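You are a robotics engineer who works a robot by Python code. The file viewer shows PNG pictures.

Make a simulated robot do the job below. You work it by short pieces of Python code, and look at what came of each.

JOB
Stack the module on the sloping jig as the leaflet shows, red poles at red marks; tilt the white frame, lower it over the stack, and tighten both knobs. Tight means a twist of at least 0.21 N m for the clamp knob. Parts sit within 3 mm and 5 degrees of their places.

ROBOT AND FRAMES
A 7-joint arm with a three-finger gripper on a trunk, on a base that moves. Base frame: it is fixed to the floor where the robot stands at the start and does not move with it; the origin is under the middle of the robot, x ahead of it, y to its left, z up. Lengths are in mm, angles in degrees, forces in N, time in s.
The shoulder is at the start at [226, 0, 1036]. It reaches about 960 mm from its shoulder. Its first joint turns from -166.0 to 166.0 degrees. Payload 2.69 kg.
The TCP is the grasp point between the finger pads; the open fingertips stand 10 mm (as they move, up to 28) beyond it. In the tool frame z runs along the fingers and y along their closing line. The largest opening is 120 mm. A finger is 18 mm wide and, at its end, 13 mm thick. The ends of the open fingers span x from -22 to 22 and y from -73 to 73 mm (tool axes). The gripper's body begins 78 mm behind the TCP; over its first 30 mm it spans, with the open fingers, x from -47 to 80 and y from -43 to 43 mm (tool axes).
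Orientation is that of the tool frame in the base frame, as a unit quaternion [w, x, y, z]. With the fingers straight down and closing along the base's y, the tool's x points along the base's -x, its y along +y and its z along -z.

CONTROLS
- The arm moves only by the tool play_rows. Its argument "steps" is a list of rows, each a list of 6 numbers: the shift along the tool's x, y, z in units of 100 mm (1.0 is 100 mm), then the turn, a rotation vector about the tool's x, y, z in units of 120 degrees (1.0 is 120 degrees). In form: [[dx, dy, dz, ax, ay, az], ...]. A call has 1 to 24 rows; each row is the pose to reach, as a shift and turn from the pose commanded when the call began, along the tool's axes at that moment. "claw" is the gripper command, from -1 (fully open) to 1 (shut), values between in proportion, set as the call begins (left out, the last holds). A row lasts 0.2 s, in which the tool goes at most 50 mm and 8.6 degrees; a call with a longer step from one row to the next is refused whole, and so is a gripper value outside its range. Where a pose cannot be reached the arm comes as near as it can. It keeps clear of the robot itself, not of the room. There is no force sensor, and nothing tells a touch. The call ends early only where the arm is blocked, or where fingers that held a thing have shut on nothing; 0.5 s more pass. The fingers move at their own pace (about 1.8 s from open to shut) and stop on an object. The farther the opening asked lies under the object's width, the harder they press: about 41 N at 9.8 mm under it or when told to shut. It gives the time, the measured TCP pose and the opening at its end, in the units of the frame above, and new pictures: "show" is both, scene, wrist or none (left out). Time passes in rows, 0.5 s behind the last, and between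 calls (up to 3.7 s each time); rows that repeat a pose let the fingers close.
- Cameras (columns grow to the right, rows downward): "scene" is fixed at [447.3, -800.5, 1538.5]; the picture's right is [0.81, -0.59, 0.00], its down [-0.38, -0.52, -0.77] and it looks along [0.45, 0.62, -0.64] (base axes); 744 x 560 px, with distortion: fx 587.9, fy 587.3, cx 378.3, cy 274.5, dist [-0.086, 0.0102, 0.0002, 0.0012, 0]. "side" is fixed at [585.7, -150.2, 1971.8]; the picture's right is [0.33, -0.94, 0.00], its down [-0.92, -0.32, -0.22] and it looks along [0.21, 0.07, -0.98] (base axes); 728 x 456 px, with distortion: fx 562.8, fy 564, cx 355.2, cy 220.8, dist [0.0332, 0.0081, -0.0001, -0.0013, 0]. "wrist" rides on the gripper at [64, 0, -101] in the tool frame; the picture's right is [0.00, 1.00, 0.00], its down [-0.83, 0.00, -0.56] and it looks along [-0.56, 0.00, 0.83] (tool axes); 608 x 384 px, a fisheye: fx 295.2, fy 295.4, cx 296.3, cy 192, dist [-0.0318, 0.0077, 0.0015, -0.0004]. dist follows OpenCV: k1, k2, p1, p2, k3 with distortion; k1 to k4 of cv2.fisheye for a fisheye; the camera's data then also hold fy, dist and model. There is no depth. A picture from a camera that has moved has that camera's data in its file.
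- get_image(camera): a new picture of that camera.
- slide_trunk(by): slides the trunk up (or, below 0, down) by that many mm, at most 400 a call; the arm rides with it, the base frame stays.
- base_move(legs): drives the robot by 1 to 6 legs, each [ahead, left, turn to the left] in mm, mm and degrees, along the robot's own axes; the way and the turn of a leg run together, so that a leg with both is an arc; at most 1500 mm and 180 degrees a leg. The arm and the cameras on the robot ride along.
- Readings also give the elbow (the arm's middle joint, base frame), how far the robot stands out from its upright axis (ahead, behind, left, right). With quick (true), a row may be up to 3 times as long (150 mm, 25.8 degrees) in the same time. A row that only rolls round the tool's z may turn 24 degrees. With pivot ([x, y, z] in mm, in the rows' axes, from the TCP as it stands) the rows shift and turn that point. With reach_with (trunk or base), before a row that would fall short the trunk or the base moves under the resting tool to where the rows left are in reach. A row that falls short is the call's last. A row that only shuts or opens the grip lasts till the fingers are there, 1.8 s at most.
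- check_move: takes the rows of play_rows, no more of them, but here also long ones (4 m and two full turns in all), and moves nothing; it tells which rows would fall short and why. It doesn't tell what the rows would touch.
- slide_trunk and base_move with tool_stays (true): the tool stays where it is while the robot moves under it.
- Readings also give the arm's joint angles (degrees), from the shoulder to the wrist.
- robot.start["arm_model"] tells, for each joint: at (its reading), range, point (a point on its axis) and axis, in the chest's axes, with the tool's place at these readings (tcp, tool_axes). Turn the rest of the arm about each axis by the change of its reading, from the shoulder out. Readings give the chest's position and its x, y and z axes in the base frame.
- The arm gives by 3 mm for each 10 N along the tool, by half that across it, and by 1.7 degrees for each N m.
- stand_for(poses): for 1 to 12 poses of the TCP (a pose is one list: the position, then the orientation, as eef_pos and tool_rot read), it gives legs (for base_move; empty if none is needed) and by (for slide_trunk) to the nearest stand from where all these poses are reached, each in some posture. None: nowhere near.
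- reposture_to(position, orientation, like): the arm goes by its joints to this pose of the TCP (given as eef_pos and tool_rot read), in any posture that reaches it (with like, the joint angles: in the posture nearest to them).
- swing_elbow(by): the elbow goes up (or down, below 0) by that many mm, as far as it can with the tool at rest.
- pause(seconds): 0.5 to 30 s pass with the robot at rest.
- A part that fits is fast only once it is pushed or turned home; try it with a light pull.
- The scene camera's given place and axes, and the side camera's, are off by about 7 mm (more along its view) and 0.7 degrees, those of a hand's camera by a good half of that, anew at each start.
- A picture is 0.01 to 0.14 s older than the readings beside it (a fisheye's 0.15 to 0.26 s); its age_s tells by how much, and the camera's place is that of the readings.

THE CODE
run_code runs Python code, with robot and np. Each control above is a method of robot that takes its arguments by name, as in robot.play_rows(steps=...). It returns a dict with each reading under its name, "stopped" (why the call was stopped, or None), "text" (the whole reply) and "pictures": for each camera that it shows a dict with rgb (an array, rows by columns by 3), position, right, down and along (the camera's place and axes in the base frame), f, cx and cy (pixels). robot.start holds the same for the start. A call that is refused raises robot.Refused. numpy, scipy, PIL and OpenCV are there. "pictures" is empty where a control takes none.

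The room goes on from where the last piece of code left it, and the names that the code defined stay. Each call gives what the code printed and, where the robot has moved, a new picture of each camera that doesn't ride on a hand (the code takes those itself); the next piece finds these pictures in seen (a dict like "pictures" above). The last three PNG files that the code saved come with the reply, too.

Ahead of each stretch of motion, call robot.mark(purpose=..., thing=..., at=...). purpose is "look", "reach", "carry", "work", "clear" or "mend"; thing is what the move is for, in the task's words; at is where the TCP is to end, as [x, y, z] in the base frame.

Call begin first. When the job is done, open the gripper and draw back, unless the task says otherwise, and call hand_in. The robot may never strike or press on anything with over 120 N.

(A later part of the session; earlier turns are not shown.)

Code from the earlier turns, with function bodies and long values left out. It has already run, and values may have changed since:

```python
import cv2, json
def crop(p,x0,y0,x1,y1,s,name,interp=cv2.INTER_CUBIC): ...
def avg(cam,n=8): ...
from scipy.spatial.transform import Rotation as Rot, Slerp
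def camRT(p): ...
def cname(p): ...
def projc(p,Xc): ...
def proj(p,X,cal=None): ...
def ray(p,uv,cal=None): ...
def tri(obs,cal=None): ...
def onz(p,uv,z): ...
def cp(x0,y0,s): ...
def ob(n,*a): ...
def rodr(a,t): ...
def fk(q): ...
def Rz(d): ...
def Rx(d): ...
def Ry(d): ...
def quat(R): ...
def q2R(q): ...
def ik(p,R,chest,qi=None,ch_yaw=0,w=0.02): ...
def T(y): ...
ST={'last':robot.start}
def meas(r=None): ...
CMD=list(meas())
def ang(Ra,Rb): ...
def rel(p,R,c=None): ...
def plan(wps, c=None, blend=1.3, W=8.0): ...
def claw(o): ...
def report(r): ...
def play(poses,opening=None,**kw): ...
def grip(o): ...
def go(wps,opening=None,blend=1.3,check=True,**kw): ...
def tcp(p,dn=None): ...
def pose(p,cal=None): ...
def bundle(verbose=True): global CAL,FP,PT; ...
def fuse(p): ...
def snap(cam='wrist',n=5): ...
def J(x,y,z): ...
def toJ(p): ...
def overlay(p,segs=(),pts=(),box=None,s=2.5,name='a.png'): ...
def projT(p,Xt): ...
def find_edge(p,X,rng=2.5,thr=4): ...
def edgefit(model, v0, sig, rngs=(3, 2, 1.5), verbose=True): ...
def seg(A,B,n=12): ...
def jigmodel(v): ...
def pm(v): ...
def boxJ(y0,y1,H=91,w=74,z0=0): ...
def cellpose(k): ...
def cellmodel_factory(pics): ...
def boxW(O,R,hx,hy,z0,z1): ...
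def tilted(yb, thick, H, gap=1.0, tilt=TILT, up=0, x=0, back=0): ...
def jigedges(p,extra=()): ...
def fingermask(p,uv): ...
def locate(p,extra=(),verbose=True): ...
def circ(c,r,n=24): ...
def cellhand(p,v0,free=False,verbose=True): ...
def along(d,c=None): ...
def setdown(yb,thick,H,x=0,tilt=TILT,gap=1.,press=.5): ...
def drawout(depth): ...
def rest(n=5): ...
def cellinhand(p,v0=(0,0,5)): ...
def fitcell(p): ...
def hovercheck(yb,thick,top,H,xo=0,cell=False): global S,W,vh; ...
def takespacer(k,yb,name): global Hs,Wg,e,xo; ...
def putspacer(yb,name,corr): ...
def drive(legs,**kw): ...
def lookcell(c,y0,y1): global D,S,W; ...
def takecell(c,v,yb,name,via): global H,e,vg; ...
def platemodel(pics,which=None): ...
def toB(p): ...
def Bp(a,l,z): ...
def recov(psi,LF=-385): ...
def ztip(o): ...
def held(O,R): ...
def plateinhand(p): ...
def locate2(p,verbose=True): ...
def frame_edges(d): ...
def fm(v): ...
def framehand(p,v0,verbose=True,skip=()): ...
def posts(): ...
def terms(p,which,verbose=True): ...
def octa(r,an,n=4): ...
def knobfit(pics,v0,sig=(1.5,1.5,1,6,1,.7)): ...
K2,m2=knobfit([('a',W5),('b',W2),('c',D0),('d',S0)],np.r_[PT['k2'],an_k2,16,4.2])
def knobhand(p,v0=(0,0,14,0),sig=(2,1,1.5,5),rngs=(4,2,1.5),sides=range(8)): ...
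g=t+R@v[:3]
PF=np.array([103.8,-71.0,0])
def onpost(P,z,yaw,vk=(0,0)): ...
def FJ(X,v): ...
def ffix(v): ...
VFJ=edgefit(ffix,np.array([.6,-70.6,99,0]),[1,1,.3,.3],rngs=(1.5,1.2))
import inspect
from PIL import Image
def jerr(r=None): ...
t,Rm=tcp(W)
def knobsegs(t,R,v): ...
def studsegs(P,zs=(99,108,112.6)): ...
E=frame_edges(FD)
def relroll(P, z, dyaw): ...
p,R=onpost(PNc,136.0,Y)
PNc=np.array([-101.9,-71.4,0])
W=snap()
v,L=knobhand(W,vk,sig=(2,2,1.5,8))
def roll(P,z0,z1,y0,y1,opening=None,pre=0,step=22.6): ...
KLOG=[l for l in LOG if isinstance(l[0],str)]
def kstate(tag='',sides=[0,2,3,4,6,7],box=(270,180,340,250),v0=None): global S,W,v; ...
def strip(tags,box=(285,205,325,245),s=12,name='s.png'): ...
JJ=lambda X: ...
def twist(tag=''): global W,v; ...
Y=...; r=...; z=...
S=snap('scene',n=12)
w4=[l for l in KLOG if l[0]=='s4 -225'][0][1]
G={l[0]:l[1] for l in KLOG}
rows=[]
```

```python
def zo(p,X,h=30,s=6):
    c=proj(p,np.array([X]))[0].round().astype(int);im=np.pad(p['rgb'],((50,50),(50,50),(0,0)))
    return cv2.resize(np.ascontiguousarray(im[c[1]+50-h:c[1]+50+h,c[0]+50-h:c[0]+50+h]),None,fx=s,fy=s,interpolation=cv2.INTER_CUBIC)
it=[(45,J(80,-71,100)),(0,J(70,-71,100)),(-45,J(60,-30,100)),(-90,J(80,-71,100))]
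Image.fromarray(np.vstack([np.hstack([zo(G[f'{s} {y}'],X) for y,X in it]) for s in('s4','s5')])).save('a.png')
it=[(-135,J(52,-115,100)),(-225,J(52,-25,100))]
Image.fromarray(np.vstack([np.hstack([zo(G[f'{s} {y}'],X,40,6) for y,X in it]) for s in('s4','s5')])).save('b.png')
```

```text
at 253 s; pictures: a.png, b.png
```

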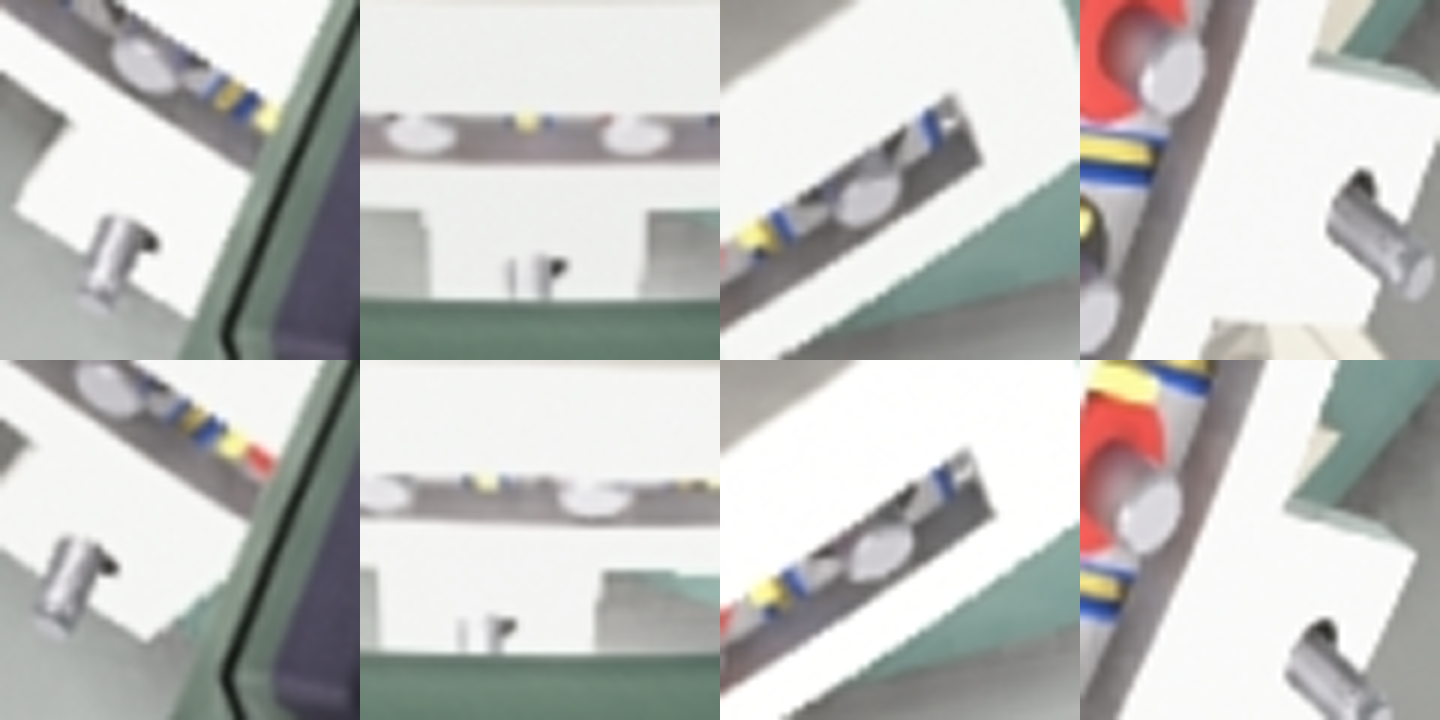

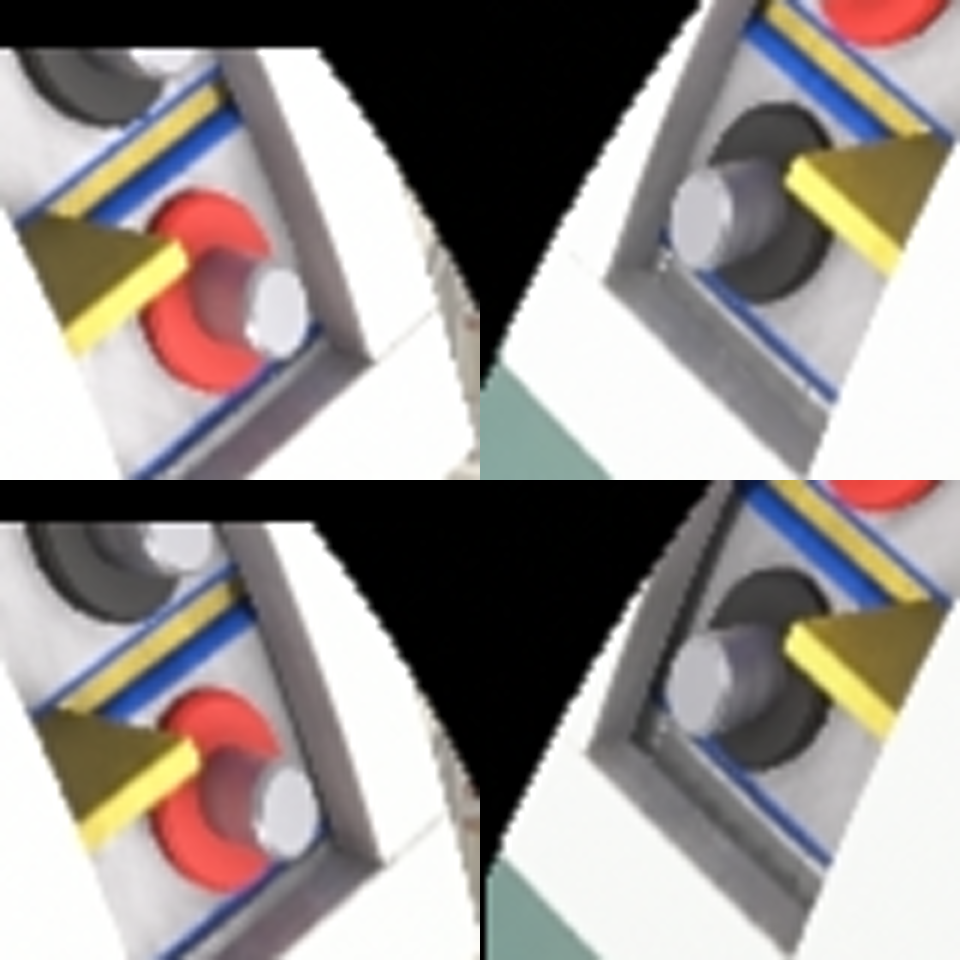

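```python
robot.mark(purpose='work',thing='clamp knob',at=list(map(float,J(PNc[0],PNc[1],133.8))))
r=roll(PNc,133.4,133.8,Y,-90);Y=-90
lag,an=twist('back -90')
S=snap('scene',n=12);D=snap('side',n=12);KLOG.append(('back',W,S,v))
strip(['open4','now','back'],box=(365,168,405,208),s=12,name='c.png')
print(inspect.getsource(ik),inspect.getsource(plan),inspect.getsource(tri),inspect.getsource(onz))
print(K2)
```

```text
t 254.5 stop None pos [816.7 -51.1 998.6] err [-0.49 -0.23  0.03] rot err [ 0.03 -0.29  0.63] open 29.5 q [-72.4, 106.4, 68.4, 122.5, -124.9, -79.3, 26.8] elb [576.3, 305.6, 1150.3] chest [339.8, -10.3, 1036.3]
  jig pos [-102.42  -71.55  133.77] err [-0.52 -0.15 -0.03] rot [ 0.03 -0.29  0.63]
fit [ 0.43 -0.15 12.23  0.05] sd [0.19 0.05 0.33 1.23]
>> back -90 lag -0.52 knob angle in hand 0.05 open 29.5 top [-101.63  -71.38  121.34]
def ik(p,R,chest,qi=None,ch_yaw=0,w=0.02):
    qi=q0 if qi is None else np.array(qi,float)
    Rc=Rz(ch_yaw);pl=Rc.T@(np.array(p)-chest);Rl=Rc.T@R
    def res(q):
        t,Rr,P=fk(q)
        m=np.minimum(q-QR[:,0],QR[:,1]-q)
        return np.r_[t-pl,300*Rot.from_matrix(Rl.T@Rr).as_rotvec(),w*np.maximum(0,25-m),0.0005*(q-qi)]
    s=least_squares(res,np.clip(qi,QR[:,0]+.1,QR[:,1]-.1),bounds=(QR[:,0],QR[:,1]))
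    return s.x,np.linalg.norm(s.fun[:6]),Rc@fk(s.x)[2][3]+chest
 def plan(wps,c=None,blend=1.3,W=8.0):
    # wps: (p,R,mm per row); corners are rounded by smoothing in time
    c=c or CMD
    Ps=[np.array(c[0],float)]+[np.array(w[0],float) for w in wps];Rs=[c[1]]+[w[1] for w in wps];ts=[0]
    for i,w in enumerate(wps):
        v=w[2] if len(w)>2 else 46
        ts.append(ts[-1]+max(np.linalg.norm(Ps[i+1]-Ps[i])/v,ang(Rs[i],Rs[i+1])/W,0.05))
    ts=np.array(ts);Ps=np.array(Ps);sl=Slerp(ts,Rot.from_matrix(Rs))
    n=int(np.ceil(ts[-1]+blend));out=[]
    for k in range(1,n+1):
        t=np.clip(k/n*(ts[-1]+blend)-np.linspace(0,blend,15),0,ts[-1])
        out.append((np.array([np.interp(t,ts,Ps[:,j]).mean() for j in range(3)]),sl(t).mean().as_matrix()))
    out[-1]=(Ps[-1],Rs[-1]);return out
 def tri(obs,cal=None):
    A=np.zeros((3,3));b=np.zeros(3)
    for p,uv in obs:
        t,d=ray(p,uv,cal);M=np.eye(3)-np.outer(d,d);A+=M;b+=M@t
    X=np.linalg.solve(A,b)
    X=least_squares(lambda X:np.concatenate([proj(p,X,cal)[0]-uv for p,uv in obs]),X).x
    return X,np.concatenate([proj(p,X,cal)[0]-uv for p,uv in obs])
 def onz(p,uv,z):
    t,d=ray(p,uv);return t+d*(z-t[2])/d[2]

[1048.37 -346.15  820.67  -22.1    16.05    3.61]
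at 254 s; pictures: scene, side, w.png, c.png
```

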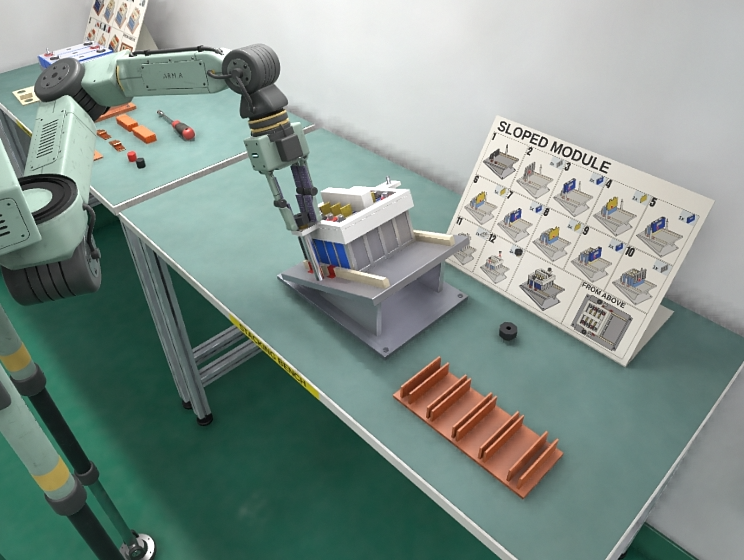

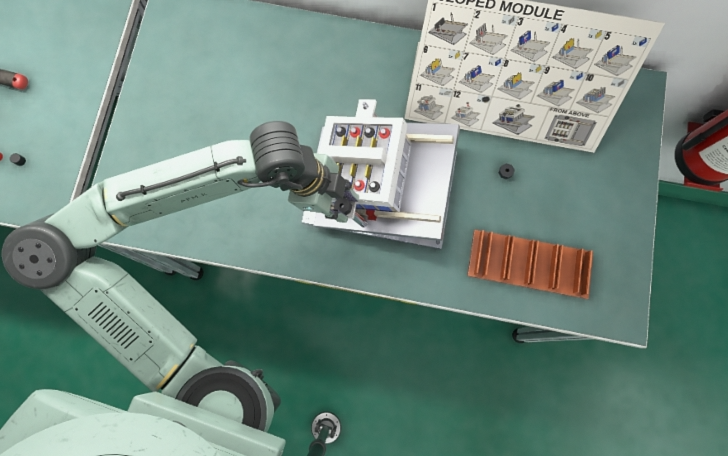

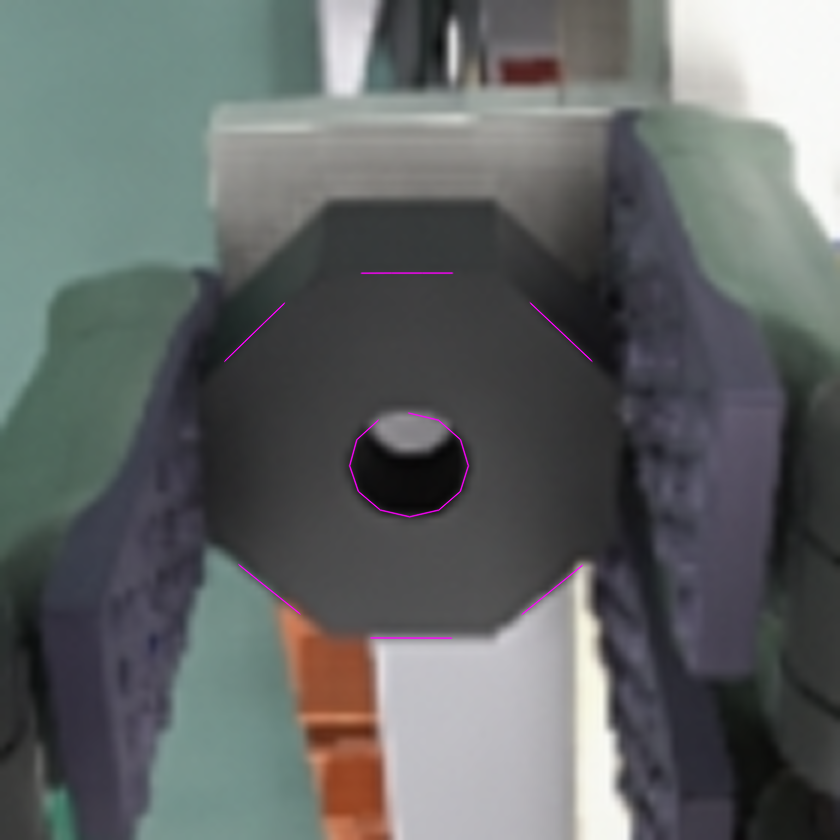

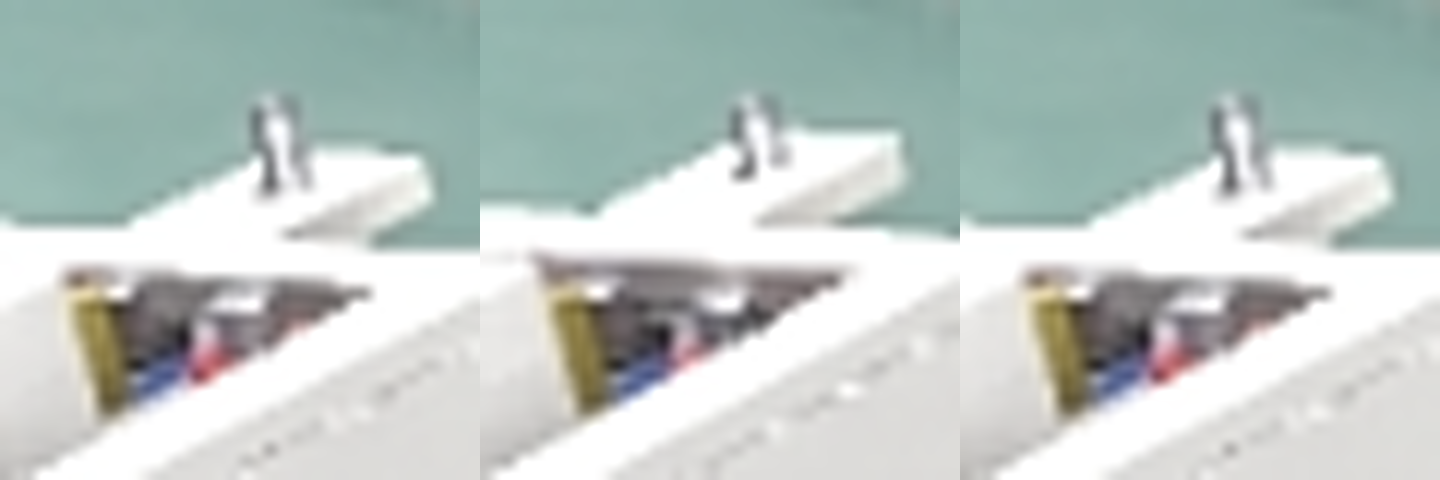

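```python
BL=tri([(S,(446,261)),(D,(405,119))]);BR=tri([(S,(626,366)),(D,(594,152))]);TR=tri([(S,(714,199.5)),(D,(664,23))])
print(BL,BR,TR)
nL=np.cross(BR[0]-BL[0],TR[0]-BR[0]);nL/=np.linalg.norm(nL);print(nL)
dl=lambda X:(np.array(X)-BR[0])@nL
pts=np.array([[x,y,z] for x,y,z in [(22,36,28),(-22,36,28),(22,-36,28),(-22,-36,28),(22,60,-30),(-22,60,-30),(22,-60,-30),(-22,-60,-30),(-47,43,-78),(-47,-43,-78),(80,43,-78),(80,-43,-78),(95,20,-110),(95,-20,-110)]])
print('pick',[ (y,round(dl(np.r_[K2[:2],835]+pts@T(y).T).min())) for y in (-45,0,45)])
print('stud',[ (y,round(dl(onpost(PF,133,y)[0]+pts@onpost(PF,133,y)[1].T).min())) for y in range(-225,91,45)])
ch=np.array(ST['last']['chest position']);q=ST['last']['joint angles']
for y in(-45,0,45): print(y,ik(np.r_[K2[:2],835],T(y),ch,q))
for y in(90,100,-225): print(y,ik(*onpost(PF,140,y),ch,np.r_[q[:6],-150 if y>0 else 150]))
print(J(-101.9,-71.4,175),J(PF[0],PF[1],156),J(0,-132,125),J(82,-150,99))
```

```text
(array([1110.1 , -105.39,  782.12]), array([-2.84,  1.14,  2.25, -2.38])) (array([1158.78, -516.53,  802.49]), array([-0.13,  0.06,  0.13, -0.11])) (array([1304.18, -491.78, 1064.44]), array([-0.14,  0.07,  0.13, -0.09]))
[-0.87 -0.08  0.49]
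pick [(-45, 48), (0, 63), (45, 50)]
stud [(-225, 126), (-180, 139), (-135, 129), (-90, 129), (-45, 126), (0, 140), (45, 129), (90, 129)]
-45 (array([   7.62,   96.25,   98.27,   42.96, -100.31,  -88.99,   -5.03]), np.float64(2.0101393161489465e-05), array([ 790.41,  -92.41, 1070.42]))
0 (array([   7.71,   96.76,   99.6 ,   42.95, -101.62,  -88.48,  -49.93]), np.float64(1.6827196379622077e-05), array([ 790.07,  -92.81, 1072.81]))
45 (array([   7.85,   97.41,  101.29,   42.92, -103.31,  -87.84,  -94.78]), np.float64(1.4450585513974316e-05), array([ 789.6 ,  -93.41, 1075.83]))
90 (array([ -47.62,  101.21,   74.94,   78.39, -113.66,  -92.31, -134.86]), np.float64(0.0002700606716659721), array([ 701.78,  226.28, 1115.23]))
100 (array([ -47.62,  101.21,   74.94,   78.38, -113.66,  -92.31, -144.86]), np.float64(0.0002698426526202029), array([ 701.78,  226.27, 1115.24]))
-225 (array([ -39.29,   83.06,   50.67,   81.4 ,  -90.01, -111.38,  172.  ]), np.float64(14.798125351347817), array([ 735.71,  196.61, 1014.94]))
[ 814.95  -36.36 1037.07] [1019.2   -11.21 1019.17] [ 927.04  -94.33 1011.95] [1012.06 -107.56  994.07]
at 254 s; pictures: none, as the robot has not moved
```

```python
def clear(ps,extra=()):
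    B=[((-82,-150,0),(82,9,106)),((-11,-132,0),(11,-10,125)),((-122,-265,-20),(122,25,15)),((82,-89,0),(119,-53,114))]
    out=[]
    for p,R in ps:
        X=np.array([toJ(x) for x in p+np.vstack([pts,*extra])@R.T])
        out.append(round(min(np.linalg.norm(np.maximum(0,np.maximum(np.array(a)-X,X-np.array(b))),axis=1).min() for a,b in B)))
    return out
def mix(R0,R1,f): return Slerp([0,1],Rot.from_matrix([R0,R1]))(f).as_matrix()
R0=CMD[1];R1=T(0.4)
wps=[(J(PNc[0],PNc[1],165),R0,20),([835,-70,1066],mix(R0,R1,.15)),([900,-170,1066],mix(R0,R1,.42)),([1035,-335,985],mix(R0,R1,.87)),([K2[0],K2[1],905],R1),([K2[0],K2[1],872],R1,30)]
ps=plan(wps);print(len(ps),clear(ps));print(robot.check_move(steps=[rel(*x) for x in ps])['text'])
assert min(clear(ps)[2:])>20
robot.mark(purpose='clear',thing='clamp knob',at=list(map(float,CMD[0])))
grip(46)
robot.mark(purpose='reach',thing='clamp knob',at=[float(K2[0]),float(K2[1]),835.])
r=go(wps)
W=rest();t,R=tcp(W)
v0=np.r_[R.T@(K2[:3]-[0,0,.5]-t),0];print(v0)
v,L=knobhand(W,v0,(2,2,.4,5));g=t+R@v[:3];print(g,t-CMD[0])
overlay(W,[x[2] for x in L],[],(220,70,360,210),6,'w.png')
```

```text
16 [7, 24, 41, 47, 39, 28, 32, 50, 51, 36, 18, 37, 41, 31, 31, 36]
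every row is in reach
Traceback (most recent call last):
  File "code97", line 12, in <module>
    assert min(clear(ps)[2:])>20
           ^^^^^^^^^^^^^^^^^^^^^
AssertionError
at 254 s; pictures: scene, side
```

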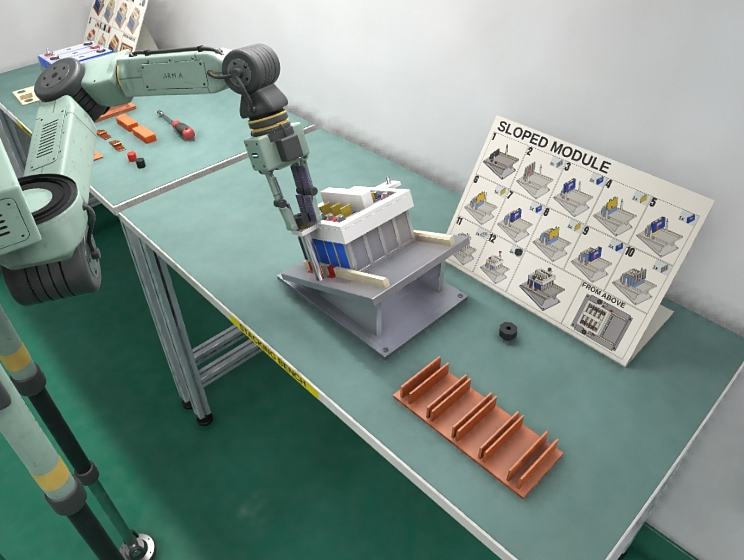

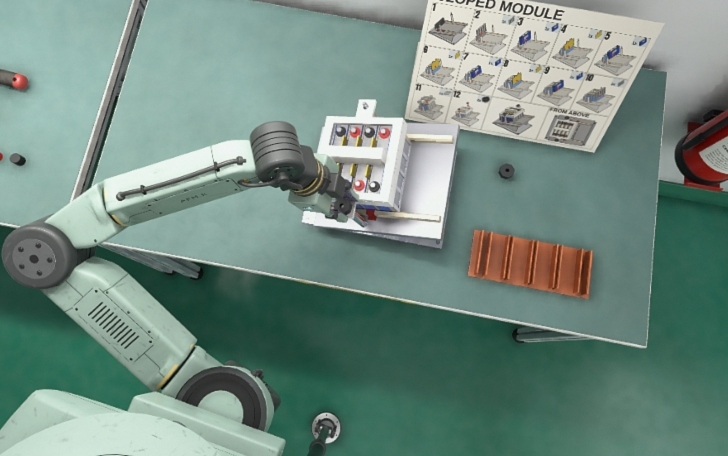

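```python
for a,b in [((470,236),(459,125)),((375,300),(441,239))]:
    X,e=tri([(S,a),(D,b)]);print(X,toJ(X),e)
wps=[(J(PNc[0],PNc[1],165),R0,20),([835,-70,1068],mix(R0,R1,.15)),([900,-170,1070],mix(R0,R1,.42)),([1040,-345,1000],mix(R0,R1,.87)),([K2[0],K2[1],905],R1),([K2[0],K2[1],872],R1,30)]
ps=plan(wps);print(len(ps),clear(ps));print(robot.check_move(steps=[rel(*x) for x in ps])['text'])
assert min(clear(ps)[2:])>20
robot.mark(purpose='clear',thing='clamp knob',at=list(map(float,CMD[0])))
grip(46)
robot.mark(purpose='reach',thing='clamp knob',at=[float(K2[0]),float(K2[1]),835.])
r=go(wps)
W=rest();t,R=tcp(W)
v0=np.r_[R.T@(K2[:3]-[0,0,.5]-t),0];print(v0)
v,L=knobhand(W,v0,(2,2,.4,5));g=t+R@v[:3];print(g,t-CMD[0])
overlay(W,[x[2] for x in L],[],(220,70,360,210),6,'w.png')
```

```text
[1063.13 -214.29  931.75] [ 116.14 -233.63    0.39] [-0.97  0.41  0.81 -0.81]
[ 834.16 -249.4   927.65] [-115.51 -231.86   -3.32] [-0.64  0.23  0.53 -0.64]
16 [7, 25, 43, 47, 41, 31, 38, 59, 56, 41, 35, 54, 49, 34, 31, 36]
every row is in reach
t 255.2 stop None pos [817.1 -51.  998. ] err [-0.09 -0.13 -0.57] rot err [ 0.16 -0.03  0.11] open 45.4 q [-72.3, 106.6, 68.5, 122.4, -125.0, -79.5, 26.3] elb [575.3, 305.4, 1150.3] chest [339.6, -10.1, 1036.4]
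t 258.9 stop None pos [1046.2 -346.1  869.9] err [-2.17  0.05 -2.1 ] rot err [-0.11  0.11  0.06] open 45.4 q [7.8, 99.2, 97.8, 42.5, -101.9, -91.7, -50.1] elb [792.5, -93.9, 1089.7] chest [339.6, -10.1, 1036.3]
[-1.92 -0.26 50.44  0.  ]
fit [-2.04 -0.62 50.64  0.2 ] sd [0.17 0.06 0.35 1.23]
[1048.5  -346.5   819.97] [-1.84  0.14 -1.39]
at 259 s; pictures: scene, side, w.png
```

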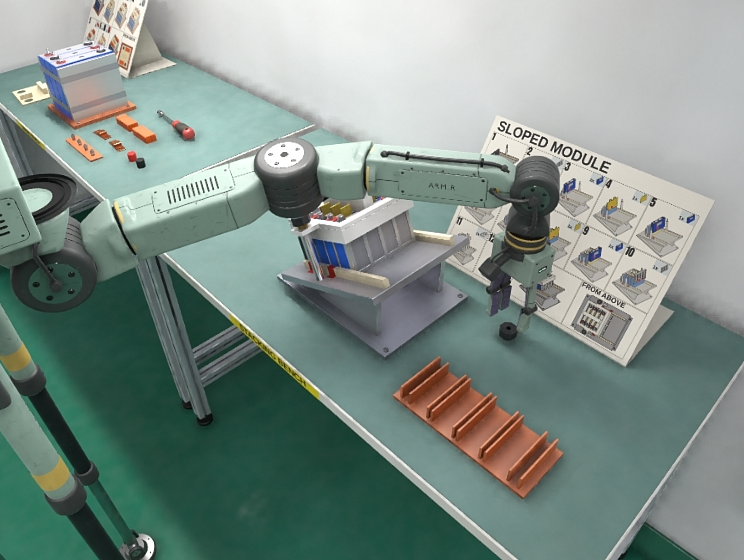

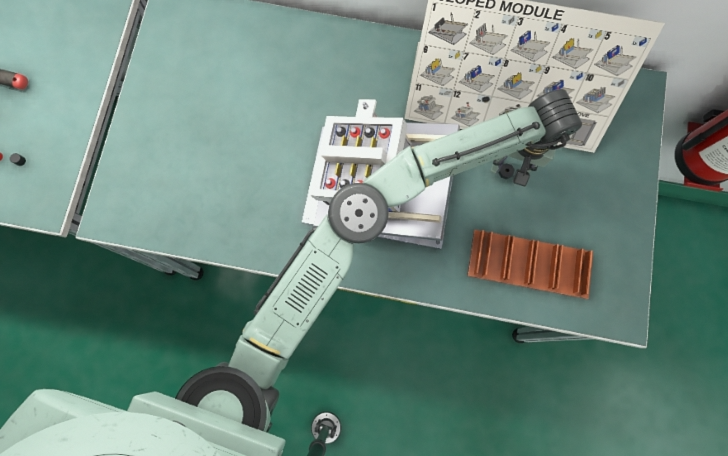

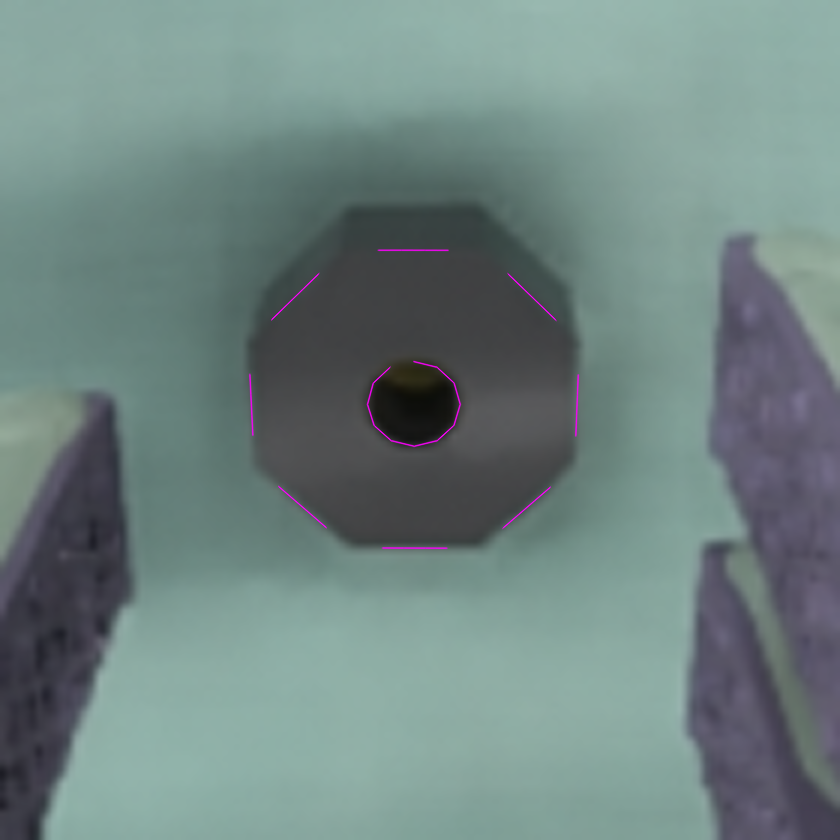

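```python
S=snap('scene');D=snap('side')
X,e=tri([(S,(286,156)),(D,(358,212.5))]);el=np.array(ST['last']['elbow']);print(X,e,X-el,np.linalg.norm(X-el))
q=np.array(ST['last']['joint angles']);ch=np.array(ST['last']['chest position'])
t_,R_,P=fk(q);print(np.array(P)+ch)
qq=q.copy();qq[3]+=1;ax=Rot.from_matrix(fk(qq)[1]@R_.T).as_rotvec();ax/=np.linalg.norm(ax);print(ax)
def ring(c,ax,r):
    u=np.cross(ax,[1,0,0]);u/=np.linalg.norm(u);w=np.cross(ax,u);a=np.linspace(0,2*np.pi,40)
    return c+r*(np.outer(np.cos(a),u)+np.outer(np.sin(a),w))
up=ax*np.sign(ax[2]);h=(X-el)@up
sg=[ring(el+up*k,up,45) for k in (h,0,-h)]
overlay(S,sg,[],(230,120,430,280),6,'a.png');overlay(D,sg,[],(280,130,440,270),6,'b.png')
print(np.array([toJ(x) for x in sg[2]]).round()[::3])
```

```text
[ 783.03  -98.61 1127.12] [-0.82  0.28  0.56 -0.71] [-9.47 -4.71 37.42] 38.886328604682625
[[ 439.6   -10.1  1136.3 ]
 [ 439.6   -10.1  1036.3 ]
 [ 545.23  -24.55 1053.52]
 [ 787.69  -93.05 1089.1 ]
 [ 888.29 -158.67 1099.58]
 [1046.03 -345.66 1106.31]
 [1045.99 -345.55 1036.31]]
[ 0.18  0.11 -0.98]
[[-119.  -84.  191.]
 [-140.  -84.  187.]
 [-158.  -93.  179.]
 [-168. -109.  169.]
 [-169. -128.  159.]
 [-160. -146.  152.]
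 [-143. -159.  150.]
 [-122. -164.  152.]
 [-102. -160.  159.]
 [ -87. -147.  168.]
 [ -81. -129.  178.]
 [ -86. -109.  186.]
 [ -99.  -93.  191.]
 [-119.  -84.  191.]]
at 259 s; pictures: a.png, b.png
```

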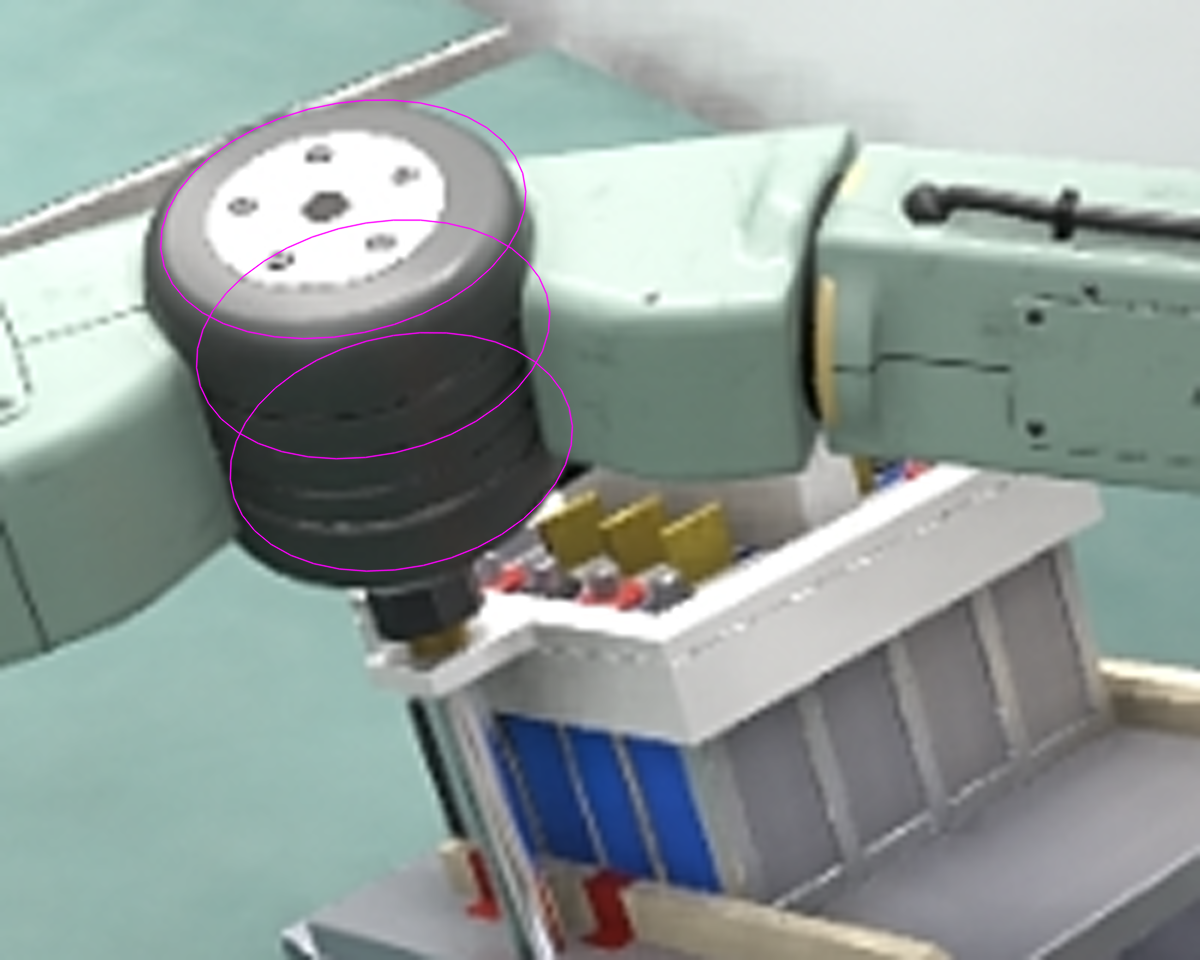

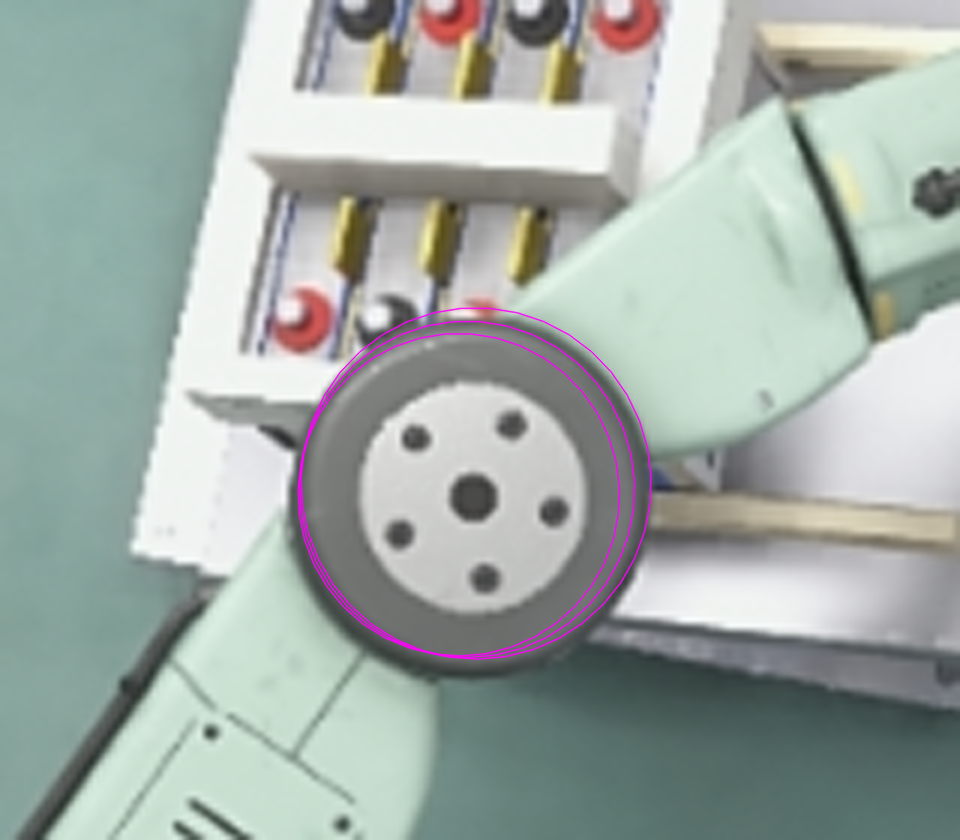

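```python
t,R=tcp(W);CMD[0]=CMD[0]+.6*(t-CMD[0])
robot.mark(purpose='reach',thing='clamp knob',at=[float(g[0]),float(g[1]),834.])
r=go([([g[0],g[1],834],T(0.4-v[3]),18)],opening=40)
r=grip(0)
W=snap();v,L=knobhand(W,(0,0,14,0),(2,1,1.5,5),sides=[0,2,3,4,6,7]);vk2=v.copy()
overlay(W,[x[2] for x in L],[],(220,90,360,230),6,'w.png')
```

```text
t 260.4 stop None pos [1048.8 -346.6  834. ] err [ 0.3 -0.1  0. ] rot err [-0.11  0.11 -0.03] open 39.8 q [7.8, 96.0, 97.9, 42.7, -99.9, -89.2, -50.3] elb [790.4, -94.2, 1070.9] chest [339.6, -10.1, 1036.3]
t 261.4 stop None pos [1048.9 -346.6  833.7] err [ 0.4 -0.1 -0.3] rot err [-0.11  0.11 -0.14] open 29.5 q [7.8, 96.0, 97.9, 42.7, -99.8, -89.2, -50.3] elb [790.4, -94.2, 1070.9] chest [339.6, -10.1, 1036.3]
fit [ 0.12 -0.11 13.18  0.64] sd [0.23 0.06 0.38 1.22]
at 261 s; pictures: scene, side, w.png
```

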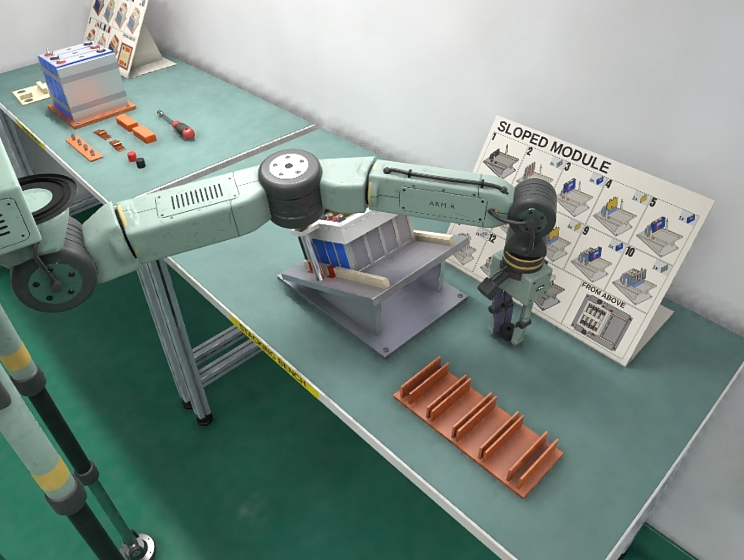

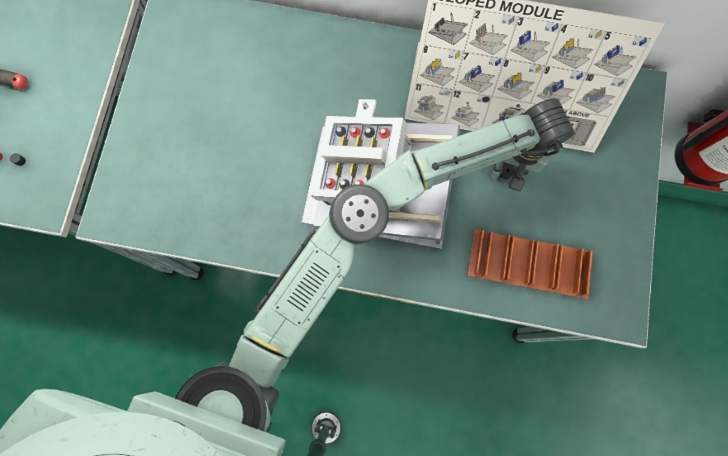

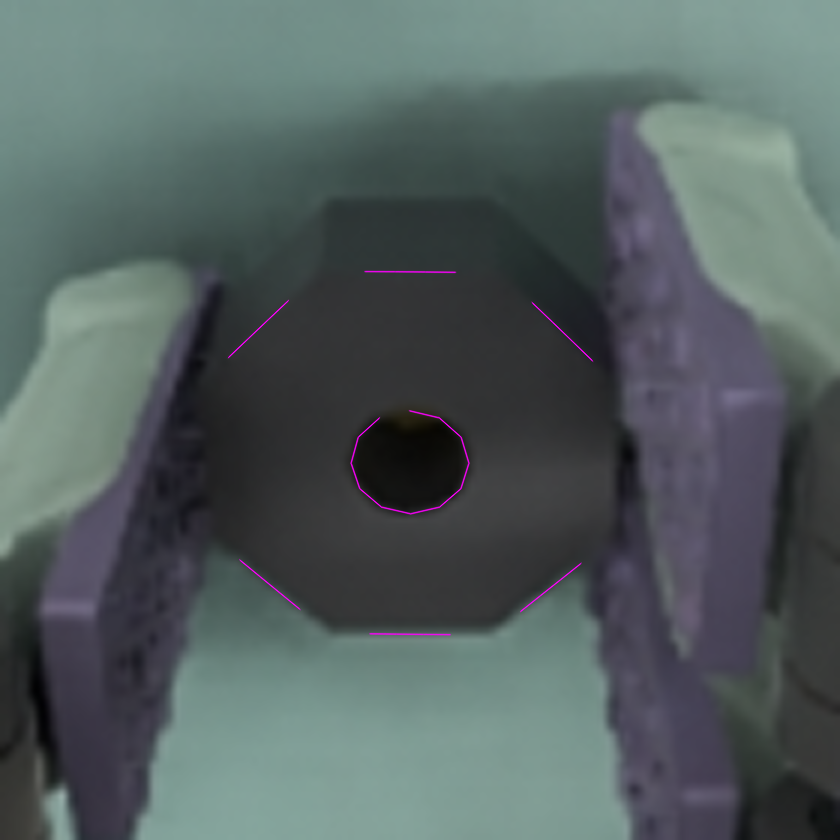

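```python
PFc=np.array([104.1,-71.7,0]);YF=108
R0=CMD[1];p1,R1=onpost(PFc,155.5,YF)
wps=[([g[0],g[1],860],R0,30),([1046,-335,985],mix(R0,R1,.25)),([1038,-200,1058],mix(R0,R1,.58)),([1024,-50,1062],mix(R0,R1,.92)),(J(PFc[0],PFc[1],175),R1),(p1,R1,16)]
ps=plan(wps);cl=clear(ps,extra=[circ((0,0,36),9,4)]);print(len(ps),cl,[round(dl(p+pts@R.T).min()) for p,R in ps])
assert min(cl[:-3])>20
robot.mark(purpose='carry',thing='clamp knob',at=list(map(float,J(PFc[0],PFc[1],139.3))))
r=go(wps);jerr(r)
W=rest(8);S=snap('scene',n=10);D=snap('side',n=10);t,R=tcp(W);print(toJ(t))
v,L=knobhand(W,vk2,sides=[0,2,3,4,6,7])
overlay(W,[FJ(X,VFJ) for X in E.values()],[],(200,0,608,280),3.5,'w.png')
overlay(S,knobsegs(t,R,v)+studsegs(PFc,(99,113.5)),[],(360,145,410,195),18,'s.png');crop(S,360,145,410,195,18,'s2.png')
```

```text
19 [37, 35, 28, 34, 44, 38, 22, 34, 42, 61, 61, 40, 27, 28, 33, 33, 24, 11, 5] [68, 83, 98, 111, 124, 133, 137, 141, 146, 152, 155, 156, 157, 159, 161, 159, 150, 142, 139]
t 265.6 stop None pos [1019.3  -11.6 1020.4] err [-0.33  0.38  1.45] rot err [ 0.07 -0.27  0.2 ] open 29.5 q [-48.9, 109.0, 82.1, 76.9, -122.8, -88.1, -149.0] elb [690.6, 224.9, 1158.8] chest [339.6, -10.1, 1036.5]
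  jig pos [103.83 -71.81 157.  ] err [-0.27 -0.11  1.5 ] rot [ 0.07 -0.27  0.2 ]
[104.43 -72.84 156.74]
fit [-0.12 -0.07 13.71  0.01] sd [0.23 0.06 0.39 1.33]
at 266 s; pictures: scene, side, w.png, s.png, s2.png
```

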